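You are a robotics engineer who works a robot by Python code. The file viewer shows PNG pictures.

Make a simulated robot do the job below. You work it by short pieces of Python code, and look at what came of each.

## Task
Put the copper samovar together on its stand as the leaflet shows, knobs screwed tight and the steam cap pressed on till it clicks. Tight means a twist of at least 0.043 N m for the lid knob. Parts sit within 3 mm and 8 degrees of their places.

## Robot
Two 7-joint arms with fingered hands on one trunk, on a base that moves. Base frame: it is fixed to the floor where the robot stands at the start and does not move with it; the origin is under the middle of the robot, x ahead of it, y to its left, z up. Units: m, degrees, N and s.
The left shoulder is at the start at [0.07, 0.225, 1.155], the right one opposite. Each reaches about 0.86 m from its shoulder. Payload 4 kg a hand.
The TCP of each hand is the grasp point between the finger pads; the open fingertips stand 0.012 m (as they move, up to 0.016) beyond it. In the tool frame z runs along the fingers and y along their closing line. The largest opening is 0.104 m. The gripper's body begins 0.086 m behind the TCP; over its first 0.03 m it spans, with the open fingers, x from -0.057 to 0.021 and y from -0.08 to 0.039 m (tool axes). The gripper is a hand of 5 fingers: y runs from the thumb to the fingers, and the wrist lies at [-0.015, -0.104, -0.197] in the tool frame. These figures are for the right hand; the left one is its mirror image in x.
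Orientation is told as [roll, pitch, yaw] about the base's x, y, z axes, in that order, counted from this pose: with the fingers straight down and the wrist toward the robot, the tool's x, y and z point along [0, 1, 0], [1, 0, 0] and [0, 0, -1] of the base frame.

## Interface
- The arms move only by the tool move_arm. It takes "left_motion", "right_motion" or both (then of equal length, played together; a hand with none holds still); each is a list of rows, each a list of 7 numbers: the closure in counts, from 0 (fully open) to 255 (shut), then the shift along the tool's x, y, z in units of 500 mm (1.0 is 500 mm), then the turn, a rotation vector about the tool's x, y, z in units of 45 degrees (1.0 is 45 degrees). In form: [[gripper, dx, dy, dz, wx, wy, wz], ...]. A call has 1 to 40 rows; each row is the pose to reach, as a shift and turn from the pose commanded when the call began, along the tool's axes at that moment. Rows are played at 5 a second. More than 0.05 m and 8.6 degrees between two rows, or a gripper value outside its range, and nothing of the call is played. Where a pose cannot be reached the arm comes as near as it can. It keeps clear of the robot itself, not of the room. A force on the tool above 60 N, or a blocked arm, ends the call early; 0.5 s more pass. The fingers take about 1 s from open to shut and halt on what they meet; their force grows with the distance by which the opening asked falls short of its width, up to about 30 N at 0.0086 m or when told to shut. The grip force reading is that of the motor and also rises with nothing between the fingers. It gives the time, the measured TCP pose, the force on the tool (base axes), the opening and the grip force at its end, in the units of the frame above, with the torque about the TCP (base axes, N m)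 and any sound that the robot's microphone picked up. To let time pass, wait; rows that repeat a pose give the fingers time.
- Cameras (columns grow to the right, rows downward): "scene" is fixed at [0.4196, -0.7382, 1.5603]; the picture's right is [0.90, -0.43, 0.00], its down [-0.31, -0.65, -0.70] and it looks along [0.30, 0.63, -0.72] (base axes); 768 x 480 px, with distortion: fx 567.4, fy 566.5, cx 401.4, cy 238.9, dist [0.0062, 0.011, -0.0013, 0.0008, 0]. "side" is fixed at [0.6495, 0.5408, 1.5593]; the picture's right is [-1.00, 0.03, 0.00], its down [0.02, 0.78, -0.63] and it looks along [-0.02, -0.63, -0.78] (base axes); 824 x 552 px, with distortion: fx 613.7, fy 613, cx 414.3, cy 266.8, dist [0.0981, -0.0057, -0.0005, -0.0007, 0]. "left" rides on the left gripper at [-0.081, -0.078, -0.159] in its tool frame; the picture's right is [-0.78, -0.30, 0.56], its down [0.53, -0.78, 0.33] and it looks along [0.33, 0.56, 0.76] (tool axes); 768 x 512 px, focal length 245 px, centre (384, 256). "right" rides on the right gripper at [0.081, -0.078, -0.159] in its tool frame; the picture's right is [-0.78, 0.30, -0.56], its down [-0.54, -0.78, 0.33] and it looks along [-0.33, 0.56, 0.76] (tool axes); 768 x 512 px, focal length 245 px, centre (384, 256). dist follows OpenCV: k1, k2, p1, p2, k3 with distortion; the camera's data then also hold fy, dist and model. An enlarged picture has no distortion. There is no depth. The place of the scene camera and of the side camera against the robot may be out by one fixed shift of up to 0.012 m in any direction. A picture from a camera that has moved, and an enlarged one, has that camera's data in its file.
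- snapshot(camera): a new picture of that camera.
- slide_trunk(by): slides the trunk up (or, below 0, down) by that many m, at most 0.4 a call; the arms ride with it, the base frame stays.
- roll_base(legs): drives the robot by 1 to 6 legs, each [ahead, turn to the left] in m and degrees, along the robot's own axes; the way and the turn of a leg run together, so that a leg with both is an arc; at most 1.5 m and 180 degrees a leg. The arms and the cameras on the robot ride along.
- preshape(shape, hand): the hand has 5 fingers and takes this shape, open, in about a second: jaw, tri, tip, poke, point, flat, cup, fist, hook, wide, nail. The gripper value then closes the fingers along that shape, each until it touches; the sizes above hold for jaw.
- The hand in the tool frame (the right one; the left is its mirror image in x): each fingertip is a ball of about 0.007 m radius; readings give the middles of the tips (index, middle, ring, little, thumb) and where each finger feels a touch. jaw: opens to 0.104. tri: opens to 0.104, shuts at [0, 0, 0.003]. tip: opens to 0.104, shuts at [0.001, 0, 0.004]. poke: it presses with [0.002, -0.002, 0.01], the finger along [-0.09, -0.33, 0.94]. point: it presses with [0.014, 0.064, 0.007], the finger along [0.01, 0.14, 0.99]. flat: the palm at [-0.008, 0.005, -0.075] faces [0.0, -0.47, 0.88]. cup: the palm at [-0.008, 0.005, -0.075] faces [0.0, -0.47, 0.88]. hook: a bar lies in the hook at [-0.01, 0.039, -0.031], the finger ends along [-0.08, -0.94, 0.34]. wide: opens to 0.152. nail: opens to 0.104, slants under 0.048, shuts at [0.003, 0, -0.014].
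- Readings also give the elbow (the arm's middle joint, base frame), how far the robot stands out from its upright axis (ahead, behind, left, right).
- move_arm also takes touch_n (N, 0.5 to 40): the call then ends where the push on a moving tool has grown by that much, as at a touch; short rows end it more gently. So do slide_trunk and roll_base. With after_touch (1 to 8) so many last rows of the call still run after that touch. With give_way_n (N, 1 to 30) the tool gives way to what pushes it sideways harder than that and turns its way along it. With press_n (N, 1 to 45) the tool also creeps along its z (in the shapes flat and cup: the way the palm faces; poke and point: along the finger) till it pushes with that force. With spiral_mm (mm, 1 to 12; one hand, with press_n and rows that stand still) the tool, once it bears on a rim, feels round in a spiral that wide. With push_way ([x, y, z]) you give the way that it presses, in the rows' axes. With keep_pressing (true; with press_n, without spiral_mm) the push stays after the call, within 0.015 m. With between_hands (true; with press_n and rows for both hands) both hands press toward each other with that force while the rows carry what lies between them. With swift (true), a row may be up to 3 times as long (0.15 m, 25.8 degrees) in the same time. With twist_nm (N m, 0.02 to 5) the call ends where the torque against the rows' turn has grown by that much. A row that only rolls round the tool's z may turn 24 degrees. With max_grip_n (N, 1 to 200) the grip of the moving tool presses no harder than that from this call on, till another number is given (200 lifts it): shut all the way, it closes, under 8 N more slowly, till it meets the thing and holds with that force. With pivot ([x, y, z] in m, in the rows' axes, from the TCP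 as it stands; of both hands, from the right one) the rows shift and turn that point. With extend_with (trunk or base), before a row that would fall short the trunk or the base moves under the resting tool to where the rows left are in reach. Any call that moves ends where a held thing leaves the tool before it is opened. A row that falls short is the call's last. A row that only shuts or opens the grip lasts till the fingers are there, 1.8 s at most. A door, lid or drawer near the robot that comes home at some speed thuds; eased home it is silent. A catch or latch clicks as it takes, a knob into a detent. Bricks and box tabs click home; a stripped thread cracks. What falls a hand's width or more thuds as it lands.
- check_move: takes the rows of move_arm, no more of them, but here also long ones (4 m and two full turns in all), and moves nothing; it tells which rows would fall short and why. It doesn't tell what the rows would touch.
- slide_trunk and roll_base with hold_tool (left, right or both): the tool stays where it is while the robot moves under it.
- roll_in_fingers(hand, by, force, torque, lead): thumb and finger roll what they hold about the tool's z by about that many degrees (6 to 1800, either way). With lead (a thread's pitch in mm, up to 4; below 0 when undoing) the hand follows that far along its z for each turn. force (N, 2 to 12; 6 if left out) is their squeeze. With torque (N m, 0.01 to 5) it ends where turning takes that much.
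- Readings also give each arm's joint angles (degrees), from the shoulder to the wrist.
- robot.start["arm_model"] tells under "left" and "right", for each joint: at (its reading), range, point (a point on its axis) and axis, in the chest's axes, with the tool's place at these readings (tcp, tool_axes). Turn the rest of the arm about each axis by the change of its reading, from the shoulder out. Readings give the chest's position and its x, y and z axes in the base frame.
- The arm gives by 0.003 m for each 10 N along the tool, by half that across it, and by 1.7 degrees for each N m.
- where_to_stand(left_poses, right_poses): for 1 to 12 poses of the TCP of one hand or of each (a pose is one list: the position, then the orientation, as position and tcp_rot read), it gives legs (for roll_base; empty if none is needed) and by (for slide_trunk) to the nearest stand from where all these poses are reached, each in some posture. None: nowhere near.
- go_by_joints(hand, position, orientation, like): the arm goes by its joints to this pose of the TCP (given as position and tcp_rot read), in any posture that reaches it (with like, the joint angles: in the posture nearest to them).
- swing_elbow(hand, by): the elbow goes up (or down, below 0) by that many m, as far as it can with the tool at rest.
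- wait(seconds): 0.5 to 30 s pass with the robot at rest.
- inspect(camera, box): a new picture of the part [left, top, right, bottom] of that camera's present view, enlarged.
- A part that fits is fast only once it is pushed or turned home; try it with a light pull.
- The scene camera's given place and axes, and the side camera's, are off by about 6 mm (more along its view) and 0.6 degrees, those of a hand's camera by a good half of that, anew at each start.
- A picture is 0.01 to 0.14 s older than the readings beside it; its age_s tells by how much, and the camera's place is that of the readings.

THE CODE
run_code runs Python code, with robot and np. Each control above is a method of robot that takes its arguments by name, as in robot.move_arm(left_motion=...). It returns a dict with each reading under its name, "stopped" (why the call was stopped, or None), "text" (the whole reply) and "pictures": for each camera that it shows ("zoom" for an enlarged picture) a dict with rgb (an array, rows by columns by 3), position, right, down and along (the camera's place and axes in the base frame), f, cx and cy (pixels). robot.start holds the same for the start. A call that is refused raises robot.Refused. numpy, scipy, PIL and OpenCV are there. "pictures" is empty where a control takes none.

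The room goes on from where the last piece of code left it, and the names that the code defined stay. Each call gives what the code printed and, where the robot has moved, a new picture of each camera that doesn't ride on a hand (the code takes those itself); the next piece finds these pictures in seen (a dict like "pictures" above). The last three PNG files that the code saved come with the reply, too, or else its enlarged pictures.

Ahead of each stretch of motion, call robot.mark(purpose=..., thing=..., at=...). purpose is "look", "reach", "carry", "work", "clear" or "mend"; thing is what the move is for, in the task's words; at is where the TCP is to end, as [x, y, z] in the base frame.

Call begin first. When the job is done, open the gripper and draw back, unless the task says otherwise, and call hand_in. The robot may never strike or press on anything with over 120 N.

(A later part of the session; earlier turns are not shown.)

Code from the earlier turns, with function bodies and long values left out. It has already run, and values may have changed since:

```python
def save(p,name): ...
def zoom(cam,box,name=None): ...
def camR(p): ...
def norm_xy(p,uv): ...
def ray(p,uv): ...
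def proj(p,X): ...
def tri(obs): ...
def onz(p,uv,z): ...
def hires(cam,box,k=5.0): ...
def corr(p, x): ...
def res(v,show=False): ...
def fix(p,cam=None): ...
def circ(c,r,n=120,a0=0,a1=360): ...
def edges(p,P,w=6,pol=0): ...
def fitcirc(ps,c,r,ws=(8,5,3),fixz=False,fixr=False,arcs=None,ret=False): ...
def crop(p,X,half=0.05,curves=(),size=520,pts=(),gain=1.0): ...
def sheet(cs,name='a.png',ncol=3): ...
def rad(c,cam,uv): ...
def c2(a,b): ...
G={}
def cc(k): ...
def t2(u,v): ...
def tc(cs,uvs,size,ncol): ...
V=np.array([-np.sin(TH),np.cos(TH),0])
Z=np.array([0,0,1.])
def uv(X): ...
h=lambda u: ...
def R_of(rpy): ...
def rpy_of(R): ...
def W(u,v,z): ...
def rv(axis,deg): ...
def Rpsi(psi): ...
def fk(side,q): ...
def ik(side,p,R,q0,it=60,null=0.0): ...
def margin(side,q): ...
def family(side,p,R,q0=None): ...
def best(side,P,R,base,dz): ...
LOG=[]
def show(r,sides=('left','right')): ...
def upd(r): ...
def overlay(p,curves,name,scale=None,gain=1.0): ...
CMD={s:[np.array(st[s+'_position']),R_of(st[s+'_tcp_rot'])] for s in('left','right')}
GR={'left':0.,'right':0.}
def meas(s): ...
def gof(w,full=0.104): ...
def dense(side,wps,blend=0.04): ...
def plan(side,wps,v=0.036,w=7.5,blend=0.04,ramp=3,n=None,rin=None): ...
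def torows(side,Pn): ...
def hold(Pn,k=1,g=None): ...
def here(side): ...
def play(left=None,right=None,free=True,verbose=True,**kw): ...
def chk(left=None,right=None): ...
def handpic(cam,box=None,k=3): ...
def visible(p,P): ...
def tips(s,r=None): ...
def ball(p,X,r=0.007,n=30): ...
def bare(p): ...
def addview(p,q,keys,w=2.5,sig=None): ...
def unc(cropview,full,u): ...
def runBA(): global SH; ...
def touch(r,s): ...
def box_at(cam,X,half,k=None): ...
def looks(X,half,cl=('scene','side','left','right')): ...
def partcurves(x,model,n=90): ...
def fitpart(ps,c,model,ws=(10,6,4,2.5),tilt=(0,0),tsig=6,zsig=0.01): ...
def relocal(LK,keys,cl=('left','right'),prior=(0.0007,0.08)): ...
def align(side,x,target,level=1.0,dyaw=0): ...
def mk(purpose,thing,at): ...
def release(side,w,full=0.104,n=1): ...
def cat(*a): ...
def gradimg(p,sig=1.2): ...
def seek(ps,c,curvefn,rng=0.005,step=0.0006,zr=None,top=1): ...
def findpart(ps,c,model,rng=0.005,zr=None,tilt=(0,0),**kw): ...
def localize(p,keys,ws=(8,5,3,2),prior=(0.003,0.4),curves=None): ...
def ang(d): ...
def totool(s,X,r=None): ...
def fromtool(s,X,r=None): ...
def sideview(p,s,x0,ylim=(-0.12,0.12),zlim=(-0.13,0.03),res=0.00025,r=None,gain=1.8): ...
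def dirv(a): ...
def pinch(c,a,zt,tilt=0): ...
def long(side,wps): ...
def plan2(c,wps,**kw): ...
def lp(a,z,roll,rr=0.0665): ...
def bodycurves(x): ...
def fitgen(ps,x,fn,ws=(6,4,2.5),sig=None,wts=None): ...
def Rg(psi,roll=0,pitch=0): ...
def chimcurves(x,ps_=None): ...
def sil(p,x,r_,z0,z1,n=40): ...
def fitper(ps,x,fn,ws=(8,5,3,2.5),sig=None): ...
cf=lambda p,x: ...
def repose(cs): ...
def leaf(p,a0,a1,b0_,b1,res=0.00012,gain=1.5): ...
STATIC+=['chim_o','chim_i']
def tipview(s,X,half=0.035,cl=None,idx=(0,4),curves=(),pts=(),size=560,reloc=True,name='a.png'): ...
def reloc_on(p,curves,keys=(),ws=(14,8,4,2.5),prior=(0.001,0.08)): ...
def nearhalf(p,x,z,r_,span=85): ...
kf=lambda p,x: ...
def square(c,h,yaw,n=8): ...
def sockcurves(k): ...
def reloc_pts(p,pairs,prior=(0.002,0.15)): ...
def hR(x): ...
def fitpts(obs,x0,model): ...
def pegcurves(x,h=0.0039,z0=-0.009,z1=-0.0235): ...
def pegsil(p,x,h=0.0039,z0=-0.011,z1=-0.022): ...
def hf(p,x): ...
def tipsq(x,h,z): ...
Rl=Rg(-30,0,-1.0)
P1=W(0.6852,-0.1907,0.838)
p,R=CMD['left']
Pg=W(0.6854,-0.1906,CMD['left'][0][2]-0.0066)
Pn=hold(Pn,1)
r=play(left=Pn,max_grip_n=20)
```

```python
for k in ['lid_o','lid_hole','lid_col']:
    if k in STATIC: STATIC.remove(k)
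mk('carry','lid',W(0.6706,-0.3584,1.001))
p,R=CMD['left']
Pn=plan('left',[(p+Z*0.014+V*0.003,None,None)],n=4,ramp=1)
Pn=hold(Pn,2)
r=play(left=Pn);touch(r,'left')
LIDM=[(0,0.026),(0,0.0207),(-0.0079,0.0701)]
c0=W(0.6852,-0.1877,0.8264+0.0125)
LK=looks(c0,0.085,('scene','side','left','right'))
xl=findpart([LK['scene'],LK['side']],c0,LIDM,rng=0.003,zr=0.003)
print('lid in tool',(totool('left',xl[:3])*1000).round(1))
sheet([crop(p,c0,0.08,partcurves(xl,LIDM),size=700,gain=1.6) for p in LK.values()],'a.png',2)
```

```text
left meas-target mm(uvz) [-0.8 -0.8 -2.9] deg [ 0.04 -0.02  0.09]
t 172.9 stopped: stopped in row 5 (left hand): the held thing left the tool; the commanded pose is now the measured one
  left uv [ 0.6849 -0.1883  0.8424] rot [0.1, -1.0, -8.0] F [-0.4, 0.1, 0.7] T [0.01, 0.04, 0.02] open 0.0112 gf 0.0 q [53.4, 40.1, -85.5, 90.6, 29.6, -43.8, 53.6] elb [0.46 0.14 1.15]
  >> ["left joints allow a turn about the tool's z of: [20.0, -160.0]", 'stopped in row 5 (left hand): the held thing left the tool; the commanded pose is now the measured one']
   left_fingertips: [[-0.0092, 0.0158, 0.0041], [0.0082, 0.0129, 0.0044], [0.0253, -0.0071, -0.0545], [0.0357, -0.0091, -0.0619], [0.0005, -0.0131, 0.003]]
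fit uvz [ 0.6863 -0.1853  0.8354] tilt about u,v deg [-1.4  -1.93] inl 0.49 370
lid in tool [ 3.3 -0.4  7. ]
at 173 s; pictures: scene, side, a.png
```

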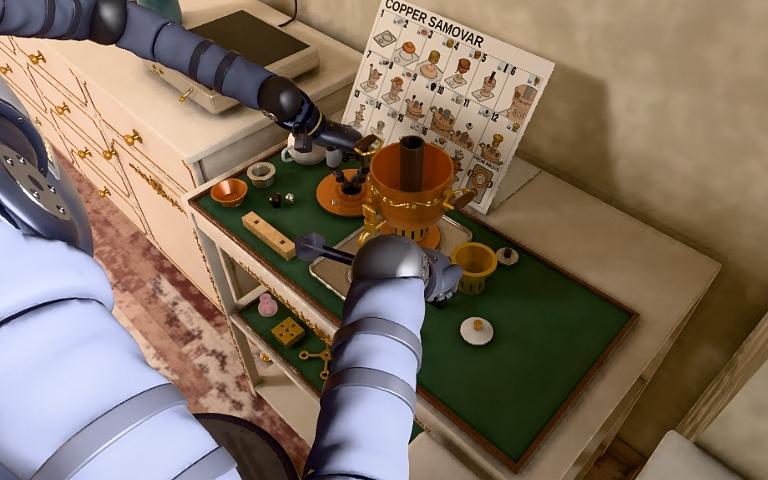

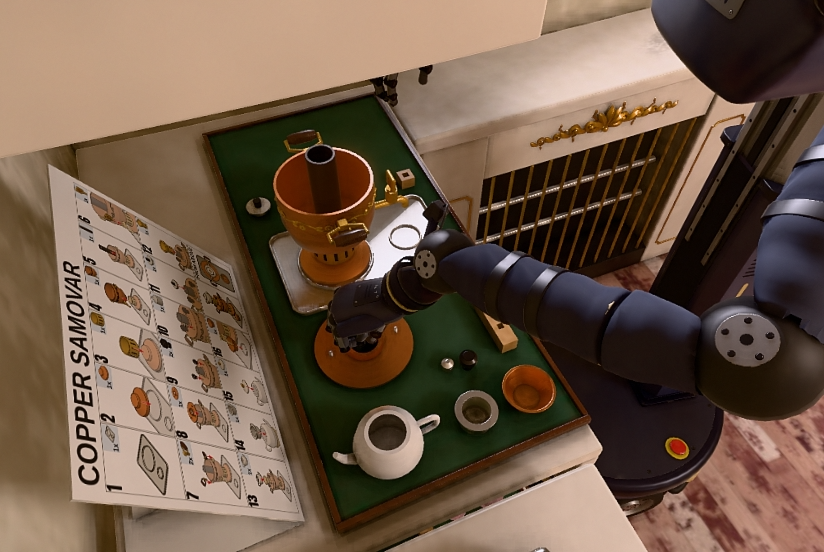

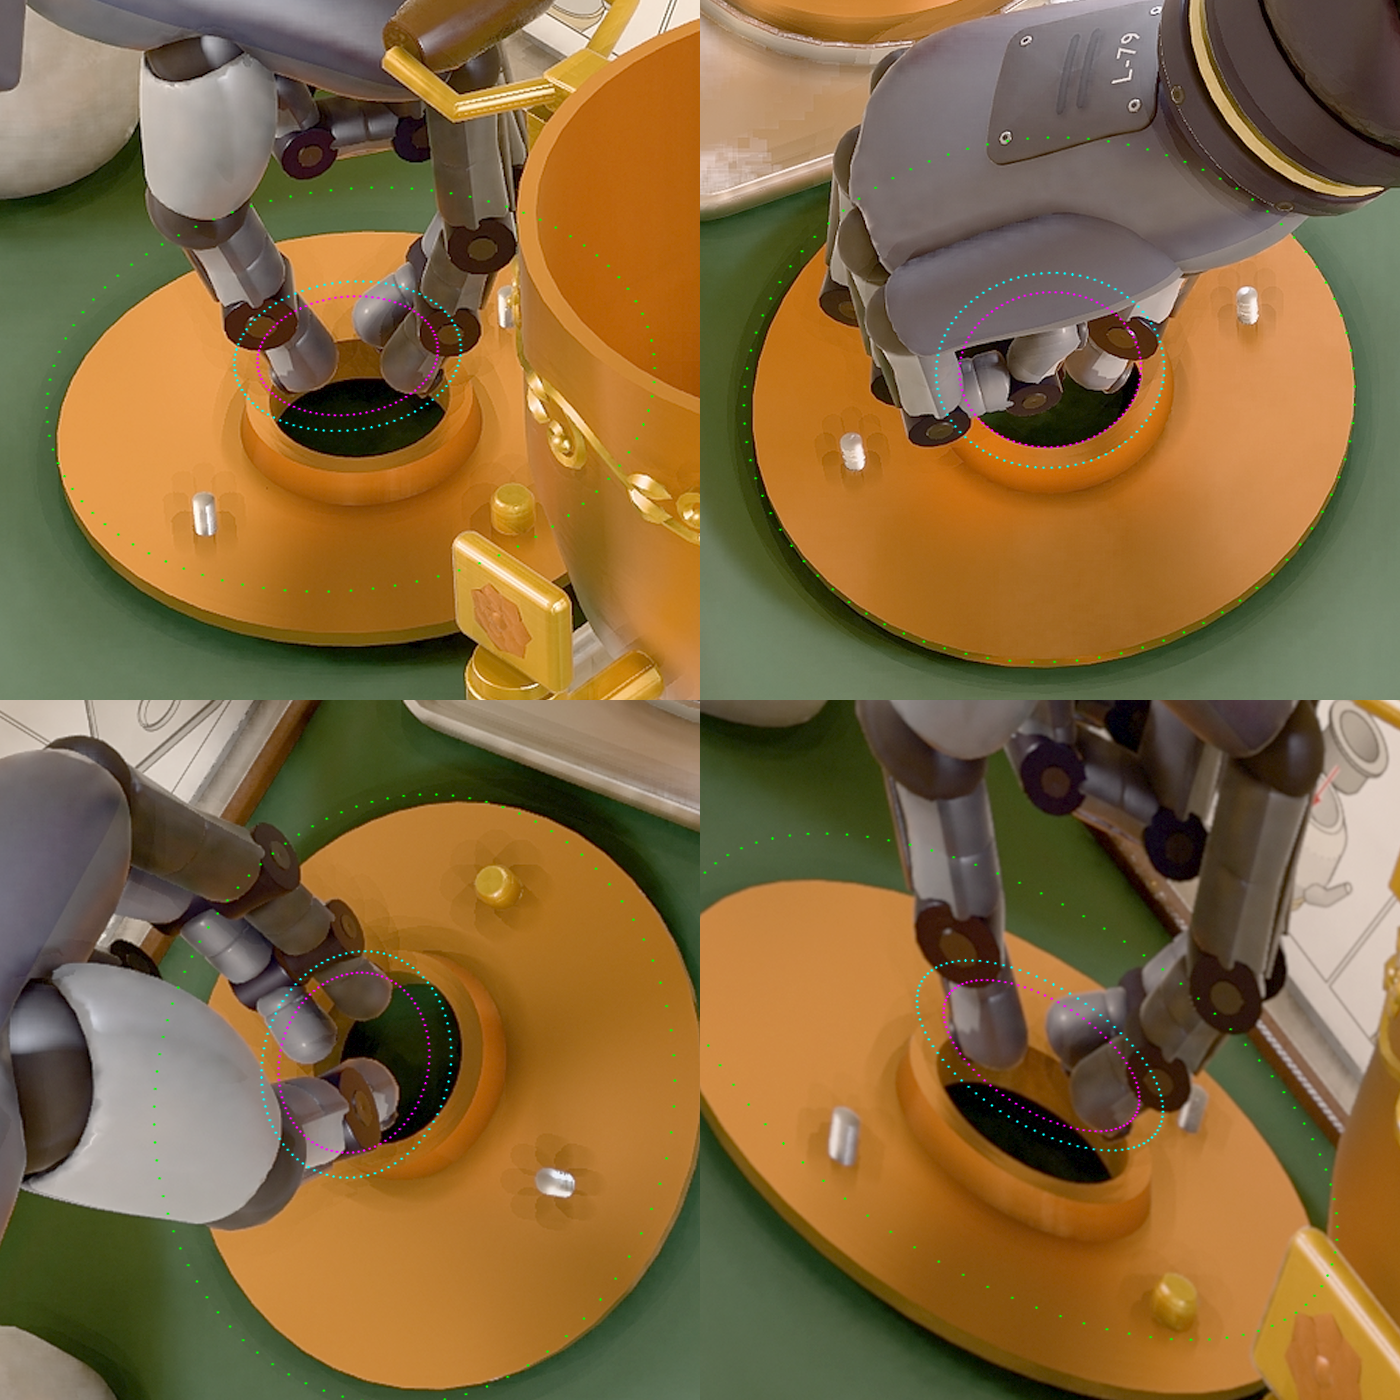

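```python
xl=findpart([LK['scene'],LK['side']],W(0.6852,-0.1907,0.8264),LIDM,rng=0.004,zr=0.002)
last=None
for r in LOG:
    for s in ['left','right']:
        if s+'_touch' in r and any(isinstance(t,list) for t in r[s+'_touch']) or r.get(s+'_shape')=='wide':
            T=np.array(r[s+'_fingertips'])*1000
            tt=r.get(s+'_touch')
            d=[None if not isinstance(t,list) else (np.array(t)*1000-T[i]).round(1).tolist() for i,t in enumerate(tt)] if tt else None
            print(r['t'],s[0],r[s+'_shape'],'op',r[s+'_opening'],'gf',r[s+'_gripper_force'],'Fz',r[s+'_force'][2],'z',r[s+'_position'][2],'tips',T[[0,1,4]].round(1).tolist(),'d',[x for x in d if x] if d else None)
```

```text
fit uvz [ 0.6847 -0.1903  0.8265] tilt about u,v deg [-0.08  0.11] inl 0.82 452
16.9 r tri op 0.0471 gf 6.8 Fz 1.4 z 0.8467 tips [[9.1, 29.5, 4.8], [-9.0, 30.0, 4.1], [1.7, -34.3, 2.8]] d [[-1.9, -4.2, -1.2], [1.2, -4.0, 0.0], [-3.1, 5.1, 1.5]]
19.1 r tri op 0.0517 gf 5.3 Fz 3.4 z 0.8438 tips [[9.3, 31.0, 4.0], [-8.5, 35.8, 4.0], [1.7, -34.3, 2.8]] d [[-0.6, -4.9, -0.8], [0.7, -1.5, 7.7], [-1.5, 6.2, 0.3]]
19.8 r tri op 0.0514 gf 5.6 Fz 1.3 z 0.844 tips [[9.3, 31.0, 4.0], [-9.0, 34.4, 2.9], [1.7, -34.3, 2.8]] d [[-1.7, -5.0, 0.1], [0.2, -0.2, 8.7], [-1.4, 5.9, 0.5]]
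21.3 r tri op 0.041 gf 30.1 Fz 0.4 z 0.8443 tips [[8.8, 30.3, 4.2], [-8.1, 30.8, 3.5], [0.1, -31.4, 2.9]] d [[-0.9, -4.1, -0.2], [0.6, -3.6, 1.2], [-0.9, 4.1, 0.1]]
25.7 r tri op 0.0406 gf 30.1 Fz -3.4 z 0.862 tips [[9.9, 30.8, 4.5], [-9.3, 31.6, 3.9], [1.9, -30.8, 2.7]] d [[-0.4, -3.7, -0.6], [1.5, -3.6, 0.8], [-2.4, 4.4, -0.3]]
27.4 r tri op 0.041 gf 30.1 Fz -1.6 z 0.8489 tips [[8.0, 29.7, 4.4], [-9.3, 31.6, 3.9], [0.3, -30.0, 2.5]] d [[-0.6, -1.8, -0.5], [1.4, -4.1, 0.6], [-1.4, 3.8, 0.6]]
27.9 r tri op 0.041 gf 30.4 Fz -0.6 z 0.8487 tips [[8.0, 29.7, 4.4], [-9.3, 31.6, 3.9], [0.3, -30.0, 2.5]] d [[-1.3, -3.0, -0.8], [1.7, -3.8, -0.7], [-1.3, 3.8, 0.3]]
35.3 r tri op 0.0549 gf 20.2 Fz -0.5 z 0.8332 tips [[8.9, 36.8, 4.2], [-9.2, 37.0, 4.1], [0.7, -35.9, 2.7]] d [[-1.2, -4.7, 0.6], [1.2, -5.4, 0.3], [-1.0, 5.6, 0.2]]
38.6 r tri op 0.0548 gf 20.1 Fz -1.5 z 0.8783 tips [[8.9, 36.8, 4.2], [-9.2, 37.0, 4.1], [0.7, -35.9, 2.7]] d [[-1.0, -4.8, 0.0], [1.5, -4.1, 0.2], [-0.7, 5.3, 0.5]]
40.5 r tri op 0.0545 gf 19.8 Fz -0.1 z 0.8656 tips [[8.9, 36.8, 4.2], [-9.2, 37.0, 4.1], [-1.0, -36.6, 3.3]] d [[-0.8, -5.1, -0.3], [1.1, -4.5, 0.1], [0.1, 6.5, -0.7]]
46.6 r wide op 0.1491 gf 0.1 Fz -0.4 z 0.9511 tips [[5.2, 82.8, -14.2], [-10.8, 81.1, -11.2], [-0.9, -82.5, -12.8]] d None
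47.1 r wide op 0.1516 gf 0.1 Fz 0.3 z 0.9512 tips [[6.2, 83.4, -14.7], [-11.3, 82.4, -13.3], [1.6, -83.6, -15.4]] d None
48.7 r wide op 0.1516 gf 0.1 Fz -0.2 z 0.9302 tips [[6.2, 83.4, -14.7], [-11.3, 82.4, -13.3], [1.6, -83.6, -15.4]] d None
50.4 r wide op 0.1516 gf 0.0 Fz 0.8 z 0.9095 tips [[6.2, 83.4, -14.7], [-11.3, 82.4, -13.3], [-0.2, -83.5, -15.8]] d [[-0.5, 17.4, -2.3]]
53.3 r wide op 0.1516 gf 0.1 Fz 1.0 z 0.9794 tips [[6.2, 83.4, -14.7], [-11.3, 82.4, -13.3], [-0.5, -84.0, -14.3]] d None
73.9 l tri op 0.0 gf 24.8 Fz -1.0 z 0.9184 tips [[-13.0, 4.2, 4.6], [13.9, 7.1, 3.4], [-1.7, -6.9, 3.1]] d [[-1.6, -3.5, -0.5], [2.8, -4.2, 3.4], [-0.5, 3.4, 0.0]]
73.9 r tri op 0.0 gf 25.6 Fz 0.1 z 0.9188 tips [[12.7, 5.1, 2.6], [-5.7, 6.9, 2.7], [1.6, -6.0, 2.2]] d [[0.0, -3.7, 0.5], [-1.5, -5.4, 0.2], [0.7, 4.9, 0.2]]
75.1 l tri op 0.0 gf 24.8 Fz -3.7 z 0.9386 tips [[-5.1, 5.9, 3.8], [6.8, 7.5, 2.9], [0.5, -4.7, 2.0]] d [[1.2, -3.8, 0.1], [-1.4, -3.8, 0.2], [-0.5, 3.8, -0.2]]
75.1 r tri op 0.0 gf 24.9 Fz -4.1 z 0.9387 tips [[7.2, 6.0, 3.6], [-5.7, 6.9, 2.7], [1.2, -4.5, 1.9]] d [[-1.2, -3.6, -0.8], [-0.1, -5.3, 0.2], [0.3, 3.9, 1.3]]
77.2 l tri op 0.0 gf 24.9 Fz -1.2 z 0.9182 tips [[-8.6, 6.2, 3.9], [6.8, 7.5, 2.9], [1.0, -4.9, 2.8]] d [[-0.4, -4.1, -0.1], [0.2, -5.5, 0.3], [-0.3, 5.1, -1.1]]
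77.2 r tri op 0.0005 gf 25.0 Fz -1.2 z 0.9194 tips [[4.1, 5.8, 4.1], [-8.3, 6.5, 3.4], [0.3, -5.2, 2.9]] d [[1.1, -4.5, -1.2], [-1.6, -4.6, -0.9], [-1.1, 5.4, -0.4]]
78.8 r tri op 0.0002 gf 24.6 Fz -2.3 z 0.919 tips [[5.1, 6.2, 2.6], [-7.7, 6.9, 3.9], [-0.6, -5.6, 1.8]] d [[-0.5, -4.7, 0.4], [0.3, -5.0, -0.6], [0.1, 4.8, -0.5]]
81.6 r tri op 0.0002 gf 24.6 Fz -1.6 z 0.9192 tips [[9.9, 5.9, 4.4], [-7.8, 6.8, 3.7], [-0.6, -5.6, 1.8]] d [[-0.2, -4.1, -1.5], [-1.3, -4.5, -0.9], [0.6, 5.6, -0.3]]
83.7 l tri op 0.0003 gf 27.9 Fz 0.8 z 0.9156 tips [[-8.2, 5.8, 3.8], [8.2, 6.0, 3.3], [-0.7, -5.3, 1.8]] d [[-2.2, -3.7, 0.4], [1.3, -4.2, 0.2], [-0.2, 4.2, 0.0]]
83.7 r tri op 0.0002 gf 25.0 Fz -1.6 z 0.9193 tips [[9.9, 5.9, 4.4], [-9.1, 7.1, 4.1], [-0.6, -5.6, 1.8]] d [[-0.5, -4.4, -1.5], [0.2, -3.4, -0.9], [-1.0, 5.5, 0.1]]
85.0 l tri op 0.0003 gf 28.0 Fz -3.5 z 0.9402 tips [[-7.7, 4.6, 3.5], [8.6, 6.8, 4.2], [-0.7, -5.3, 1.8]] d [[-1.0, -3.6, 0.4], [-0.1, -4.9, -0.2], [0.6, 5.0, -0.2]]
85.0 r tri op 0.0002 gf 27.9 Fz -3.7 z 0.9411 tips [[12.1, 6.5, 4.7], [-9.1, 5.2, 2.6], [-0.3, -5.0, 1.9]] d [[0.0, -5.5, -1.8], [-1.2, -3.3, 0.2], [0.0, 4.6, -0.7]]
89.1 l tri op 0.0003 gf 28.2 Fz -3.2 z 0.9883 tips [[-7.6, 5.1, 3.9], [10.1, 6.4, 4.1], [0.6, -6.0, 2.5]] d [[-0.3, -3.8, -0.8], [-0.2, -4.8, 0.1], [1.2, 5.2, 0.1]]
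89.1 r tri op 0.0002 gf 28.2 Fz -3.6 z 0.9925 tips [[12.1, 6.5, 4.7], [-9.0, 6.0, 3.8], [-0.3, -5.0, 1.9]] d [[-0.9, -6.0, -1.6], [-1.1, -3.0, -0.7], [0.6, 4.8, 0.3]]
91.1 l tri op 0.0003 gf 28.3 Fz -1.5 z 0.9723 tips [[-6.9, 5.1, 3.5], [8.8, 5.9, 3.5], [0.6, -6.0, 2.5]] d [[-1.1, -4.7, -1.1], [0.0, -4.0, 1.1], [1.1, 4.2, 0.0]]
91.1 r tri op 0.0002 gf 28.0 Fz -1.9 z 0.9747 tips [[11.7, 4.4, 4.0], [-8.6, 6.5, 3.3], [-0.3, -5.0, 1.9]] d [[1.5, -3.2, -1.8], [-1.8, -4.3, -0.4], [0.8, 4.2, 0.1]]
101.9 l tri op 0.0302 gf 17.5 Fz 0.9 z 0.9471 tips [[-9.4, 21.6, 3.8], [8.8, 23.4, 4.5], [-1.0, -24.5, 3.5]] d [[1.3, -4.5, 0.1], [-1.2, -5.2, -0.2], [1.5, 4.8, -0.5]]
106.1 l tri op 0.0288 gf 24.9 Fz -2.2 z 1.0488 tips [[-8.1, 21.9, 3.7], [9.2, 22.4, 4.3], [0.1, -23.9, 2.7]] d [[1.6, -4.9, 0.4], [0.0, -4.0, -0.3], [1.3, 3.5, 0.3]]
106.8 l tri op 0.0288 gf 24.9 Fz -1.4 z 1.0343 tips [[-8.1, 21.9, 3.7], [9.2, 22.4, 4.3], [0.1, -23.9, 2.7]] d [[0.5, -4.5, 0.5], [-0.5, -4.1, -0.7], [1.0, 3.9, 0.0]]
108.5 l tri op 0.029 gf 25.3 Fz -0.1 z 1.0189 tips [[-8.1, 21.9, 3.7], [10.1, 22.0, 2.6], [0.1, -23.9, 2.7]] d [[1.5, -5.0, 0.9], [-0.4, -3.7, 0.9], [1.0, 3.5, 1.0]]
118.7 r tip op 0.0211 gf 13.4 Fz 0.8 z 0.8488 tips [[-0.2, 17.8, 3.7], [-8.8, -2.9, -55.6], [0.1, -18.9, 2.6]] d [[0.6, -3.7, 0.1], [-0.2, 4.4, 0.2]]
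122.1 r tip op 0.021 gf 14.3 Fz -0.3 z 0.9747 tips [[-0.2, 17.8, 3.7], [-8.4, -2.1, -59.4], [0.1, -18.9, 2.6]] d [[0.7, -3.5, 0.5], [-0.4, 4.2, 0.6]]
124.2 r tip op 0.021 gf 14.4 Fz -0.6 z 0.9502 tips [[-0.2, 17.8, 3.7], [-8.4, -2.1, -59.4], [0.1, -18.9, 2.6]] d [[-0.3, -3.8, 0.0], [-0.4, 4.9, -0.2]]
132.8 l tri op 0.0193 gf 0.0 Fz 0.6 z 0.8438 tips [[-8.7, 17.4, 3.8], [8.6, 17.5, 4.1], [0.2, -17.3, 3.2]] d [[-2.6, -4.7, 3.2]]
134.4 l tri op 0.0107 gf 16.1 Fz 0.3 z 0.8435 tips [[-8.4, 12.0, 4.6], [8.0, 11.6, 3.3], [-0.5, -14.1, 2.7]] d [[0.2, -3.8, 0.5], [0.0, -3.0, 1.3], [0.7, 4.9, 1.6]]
139.5 l tri op 0.0109 gf 16.0 Fz -1.7 z 1.0053 tips [[-8.7, 12.2, 4.0], [9.9, 11.4, 4.4], [-0.5, -14.1, 2.7]] d [[0.6, -4.5, 0.9], [-0.7, -4.6, -0.4], [1.4, 4.7, 0.8]]
141.7 l tri op 0.0105 gf 16.2 Fz -0.3 z 0.9826 tips [[-8.7, 12.2, 4.0], [8.9, 11.4, 3.1], [-0.5, -14.1, 2.7]] d [[0.2, -4.6, 1.1], [-0.2, -3.5, 1.9], [0.0, 5.2, 1.1]]
143.0 l tri op 0.0195 gf 0.1 Fz -0.1 z 0.9825 tips [[-9.0, 17.3, 4.5], [9.4, 17.0, 4.5], [0.0, -17.7, 2.4]] d [[-3.2, -8.4, 4.6]]
152.8 r tri op 0.0206 gf 0.0 Fz 1.0 z 0.844 tips [[9.2, 18.1, 3.4], [-8.9, 17.6, 3.9], [0.2, -18.0, 3.5]] d [[3.0, -5.0, 1.5]]
154.4 r tri op 0.0114 gf 16.3 Fz 0.4 z 0.8437 tips [[8.5, 12.1, 4.2], [-8.4, 12.5, 3.1], [-0.3, -13.3, 2.3]] d [[-1.3, -3.6, 0.9], [-0.8, -4.5, 0.5], [0.9, 3.9, 1.5]]
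158.9 r tri op 0.0107 gf 15.9 Fz -1.1 z 1.0054 tips [[8.5, 12.1, 4.2], [-8.4, 12.5, 3.1], [-0.3, -13.3, 2.3]] d [[-0.1, -4.5, 1.5], [0.2, -4.4, 0.5], [-0.2, 3.7, 1.3]]
161.3 r tri op 0.0108 gf 16.1 Fz -0.2 z 0.9826 tips [[8.5, 12.1, 4.2], [-8.4, 12.5, 3.1], [-0.3, -13.3, 2.3]] d [[-0.1, -4.8, 1.1], [-1.1, -4.5, 0.9], [0.4, 4.7, 1.3]]
162.5 r tri op 0.0183 gf 0.1 Fz 0.5 z 0.9831 tips [[8.0, 16.7, 4.0], [-9.2, 15.4, 4.1], [-0.4, -17.9, 2.8]] d [[3.3, -6.5, 4.5]]
171.5 l tri op 0.0428 gf 20.0 Fz 3.2 z 0.8319 tips [[-8.7, 28.4, 3.9], [8.9, 28.5, 4.2], [0.3, -30.6, 3.7]] d [[-0.8, -4.7, 0.4], [-1.5, -3.5, 1.6], [-1.5, 4.5, 1.2]]
at 173 s; pictures: none, as the robot has not moved
```

```python
mk('mend','lid',W(0.6847,-0.1903,0.8298))
Rl=Rg(-30,0,-0.8)
GR['left']=gof(0.0112)
p,R=CMD['left']
g=gof(0.058)
Pn=release('left',0.058)
GR['left']=g
Pn=np.vstack([Pn,plan('left',[(W(0.6847,-0.1903,0.8296),Rl,g)],n=4,ramp=1)])
Pn=hold(Pn,2)
r=play(left=Pn,free=False);touch(r,'left')
print(np.array([uv(t) for t in tips('left')]).round(4))
LK,cs=tipview('left',W(0.6847,-0.1903,0.825),half=0.05,cl=('scene','side','left','right'),idx=(0,1,4),curves=partcurves(xl,LIDM),size=700)
```

```text
left meas-target mm(uvz) [0.2 1.6 0.1] deg [ 0.04 -0.14  0.3 ]
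t 175.9 stopped: None
  left uv [ 0.6849 -0.1887  0.8297] rot [0.1, -0.9, -8.0] F [-0.3, -0.4, 1.6] T [-0.02, 0.02, 0.01] open 0.0571 gf 0.1 q [52.3, 38.9, -85.5, 88.4, 28.7, -42.6, 53.7] elb [0.46 0.13 1.14]
  >> ["left joints allow a turn about the tool's z of: [20.0, -150.0]"]
   left_mean force: [0.31, 0.12, 1.93]
   left_fingertips: [[-0.0086, 0.0345, 0.0049], [0.0089, 0.035, 0.0043], [0.0253, -0.0071, -0.0545], [0.0357, -0.0087, -0.0603], [0.0005, -0.0366, 0.0031]]
   left_touch: [-, -, -, -, [-0.0044, -0.0405, 0.0105]]
[[ 0.7106 -0.2133  0.8253]
 [ 0.7197 -0.1983  0.826 ]
 [ 0.6904 -0.1629  0.8841]
 [ 0.6941 -0.153   0.8899]
 [ 0.6534 -0.1702  0.826 ]]
at 176 s; pictures: scene, side, a.png
```

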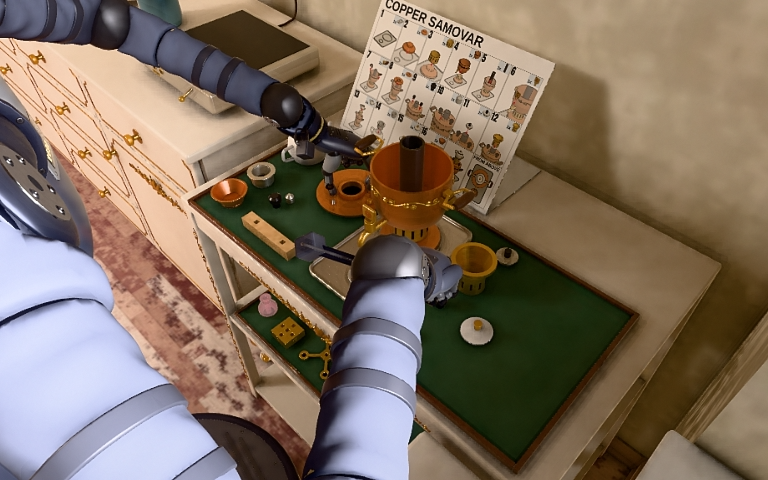

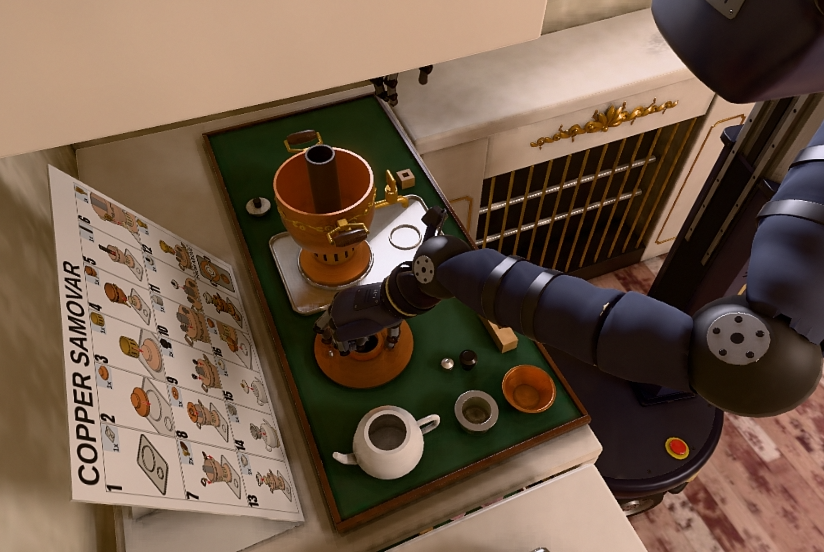

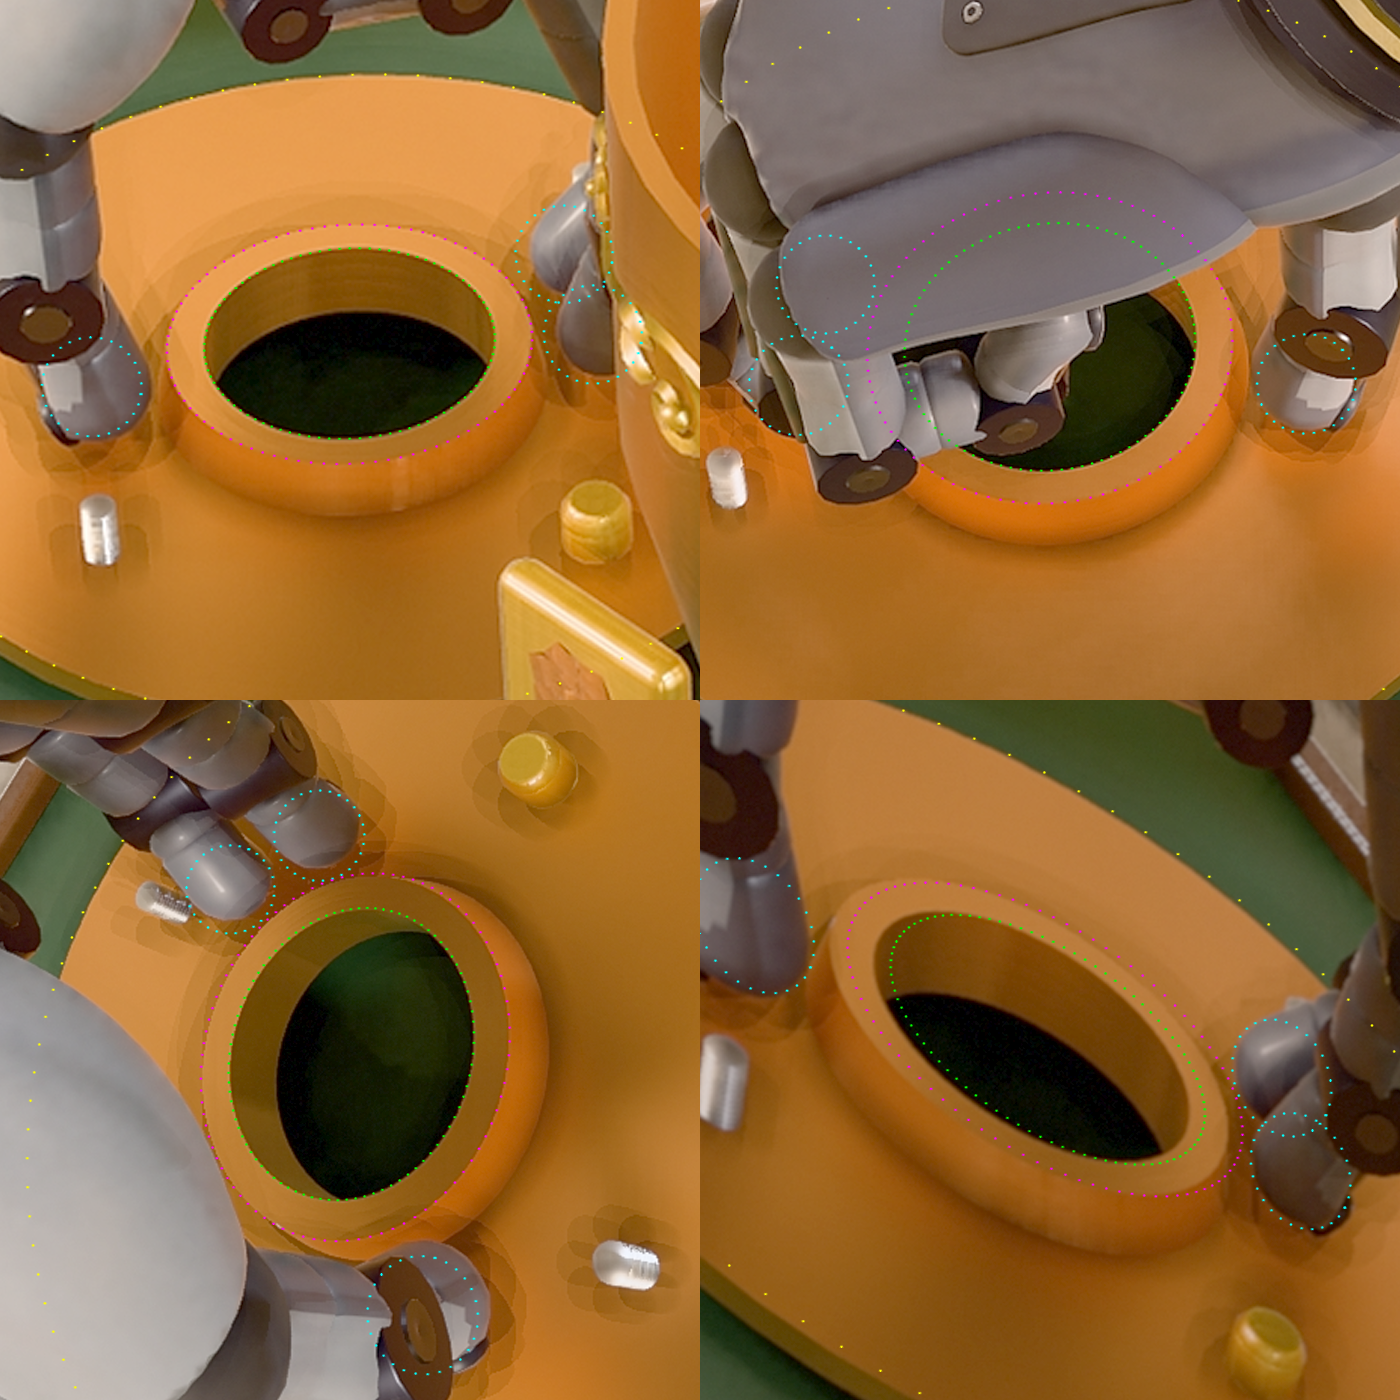

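```python
Pn=plan('left',[(W(0.6847,-0.1908,0.8292),Rg(-30,0,0.0),None)],n=1,ramp=0)
Pn=hold(Pn,1,255);Pn=hold(Pn,2)
r=play(left=Pn,free=False,max_grip_n=9);touch(r,'left')
print(np.array([uv(t) for t in tips('left')]).round(4))
LK,cs=tipview('left',W(0.6847,-0.1903,0.825),half=0.05,cl=('scene','side','left','right'),idx=(0,1,4),curves=partcurves(xl,LIDM),size=700)
```

```text
left meas-target mm(uvz) [-0.1  1.8  0.4] deg [-0.07  0.27 -0.1 ]
t 177.4 stopped: None
  left uv [ 0.6846 -0.189   0.8296] rot [-0.2, 0.2, -8.4] F [0.6, 0.1, 2.4] T [-0.02, -0.05, -0.02] open 0.0452 gf 8.8 q [53.1, 38.7, -86.1, 87.9, 31.1, -42.6, 52.0] elb [0.47 0.13 1.14]
  >> ["left joints allow a turn about the tool's z of: [20.0, -150.0]"]
   left_mean force: [0.58, -0.16, 2.37]
   left_fingertips: [[-0.0083, 0.03, 0.0042], [0.0089, 0.0297, 0.0038], [0.0251, -0.0064, -0.0581], [0.035, -0.0079, -0.0656], [0.0002, -0.0305, 0.0029]]
   left_touch: [[-0.0091, 0.0261, 0.0066], [0.0079, 0.0249, 0.0045], -, -, [-0.001, -0.0258, 0.0038]]
[[ 0.7064 -0.2113  0.8253]
 [ 0.7148 -0.1962  0.8257]
 [ 0.692  -0.164   0.8876]
 [ 0.6957 -0.1547  0.8951]
 [ 0.6583 -0.1736  0.8268]]
at 177 s; pictures: scene, side, a.png
```

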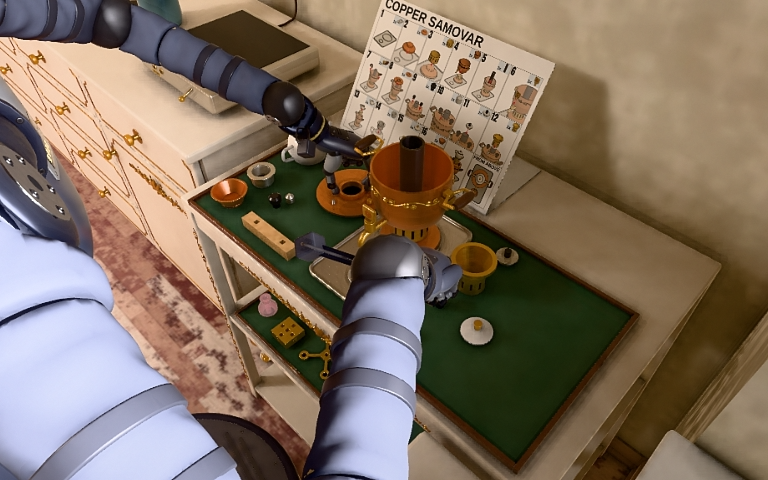

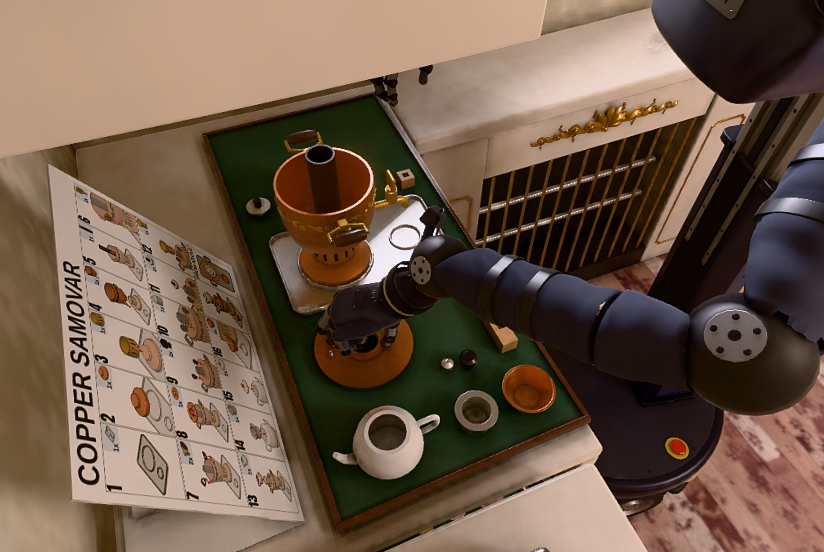

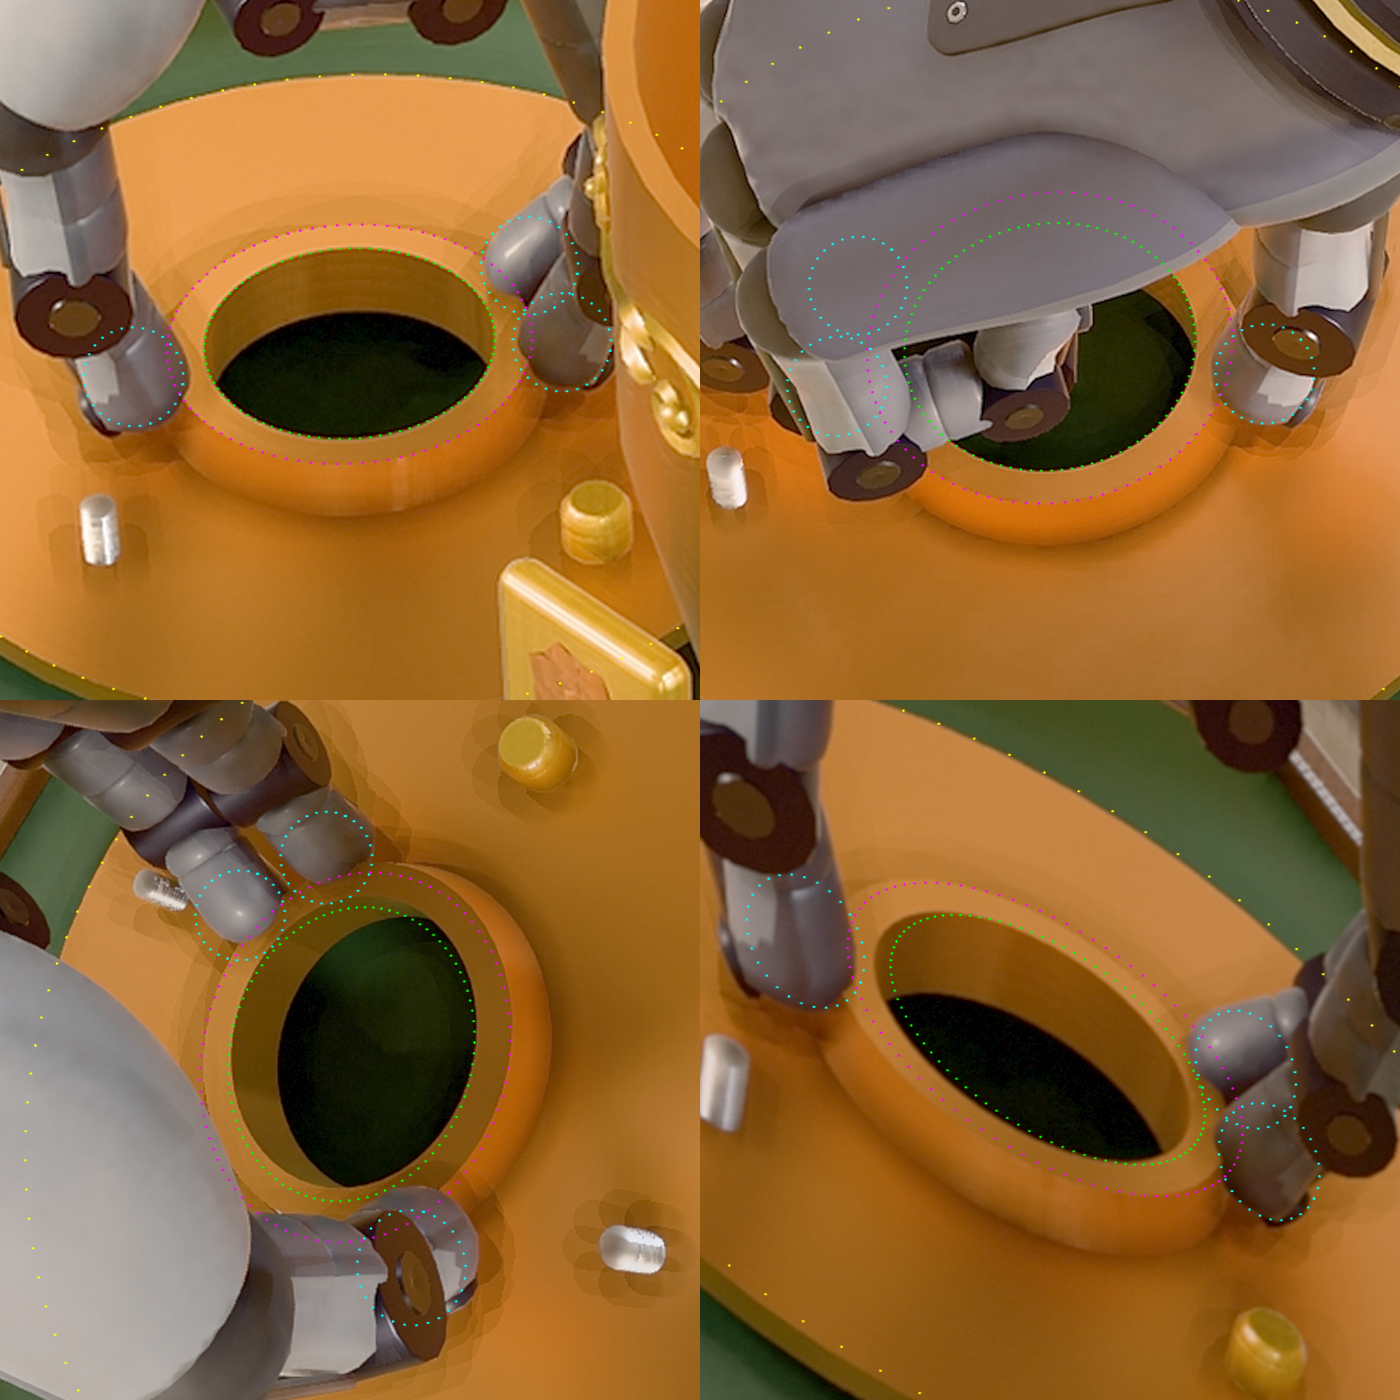

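```python
mk('carry','lid',W(0.6706,-0.3584,1.0))
p,R=CMD['left']
Pn=plan('left',[(p+Z*0.008+V*0.001,None,None)],n=3,ramp=1)
Pn=hold(Pn,3)
r=play(left=Pn);touch(r,'left')
c0=W(0.6847,-0.1893,0.8264+0.0055)
LK=looks(c0,0.085,('scene','side','left','right'))
xl2=findpart([LK['scene'],LK['side']],c0,LIDM,rng=0.003,zr=0.006)
print('lid in tool',(totool('left',xl2[:3])*1000).round(1))
sheet([crop(p,c0,0.08,partcurves(xl2,LIDM),size=700,gain=1.6) for p in LK.values()],'a.png',2)
```

```text
left meas-target mm(uvz) [0.3 1.  1.1] deg [-0.02  0.36 -0.1 ]
t 179.0 stopped: stopped in row 6 (left hand): the held thing left the tool; the commanded pose is now the measured one
  left uv [ 0.685  -0.1888  0.8383] rot [-0.2, 0.3, -8.4] F [1.7, 0.5, 0.9] T [0.02, -0.03, -0.01] open 0.0334 gf 6.6 q [53.7, 39.3, -85.8, 89.0, 31.7, -43.5, 51.7] elb [0.46 0.13 1.14]
  >> ["left joints allow a turn about the tool's z of: [20.0, -150.0]", 'stopped in row 6 (left hand): the held thing left the tool; the commanded pose is now the measured one']
   left_mean force: [1.26, 0.43, 0.66]
   left_fingertips: [[-0.0078, 0.0227, 0.0044], [0.0092, 0.0233, 0.0028], [0.0249, -0.0052, -0.0653], [0.0373, -0.0058, -0.072], [-0.0014, -0.02, 0.002]]
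   left_touch: [-, [0.0058, 0.0217, 0.0108], -, -, -]
fit uvz [ 0.6821 -0.1893  0.8266] tilt about u,v deg [-0.15  0.05] inl 0.81 442
lid in tool [-1.9 -2.3 11.7]
at 181 s; pictures: scene, side, a.png
```

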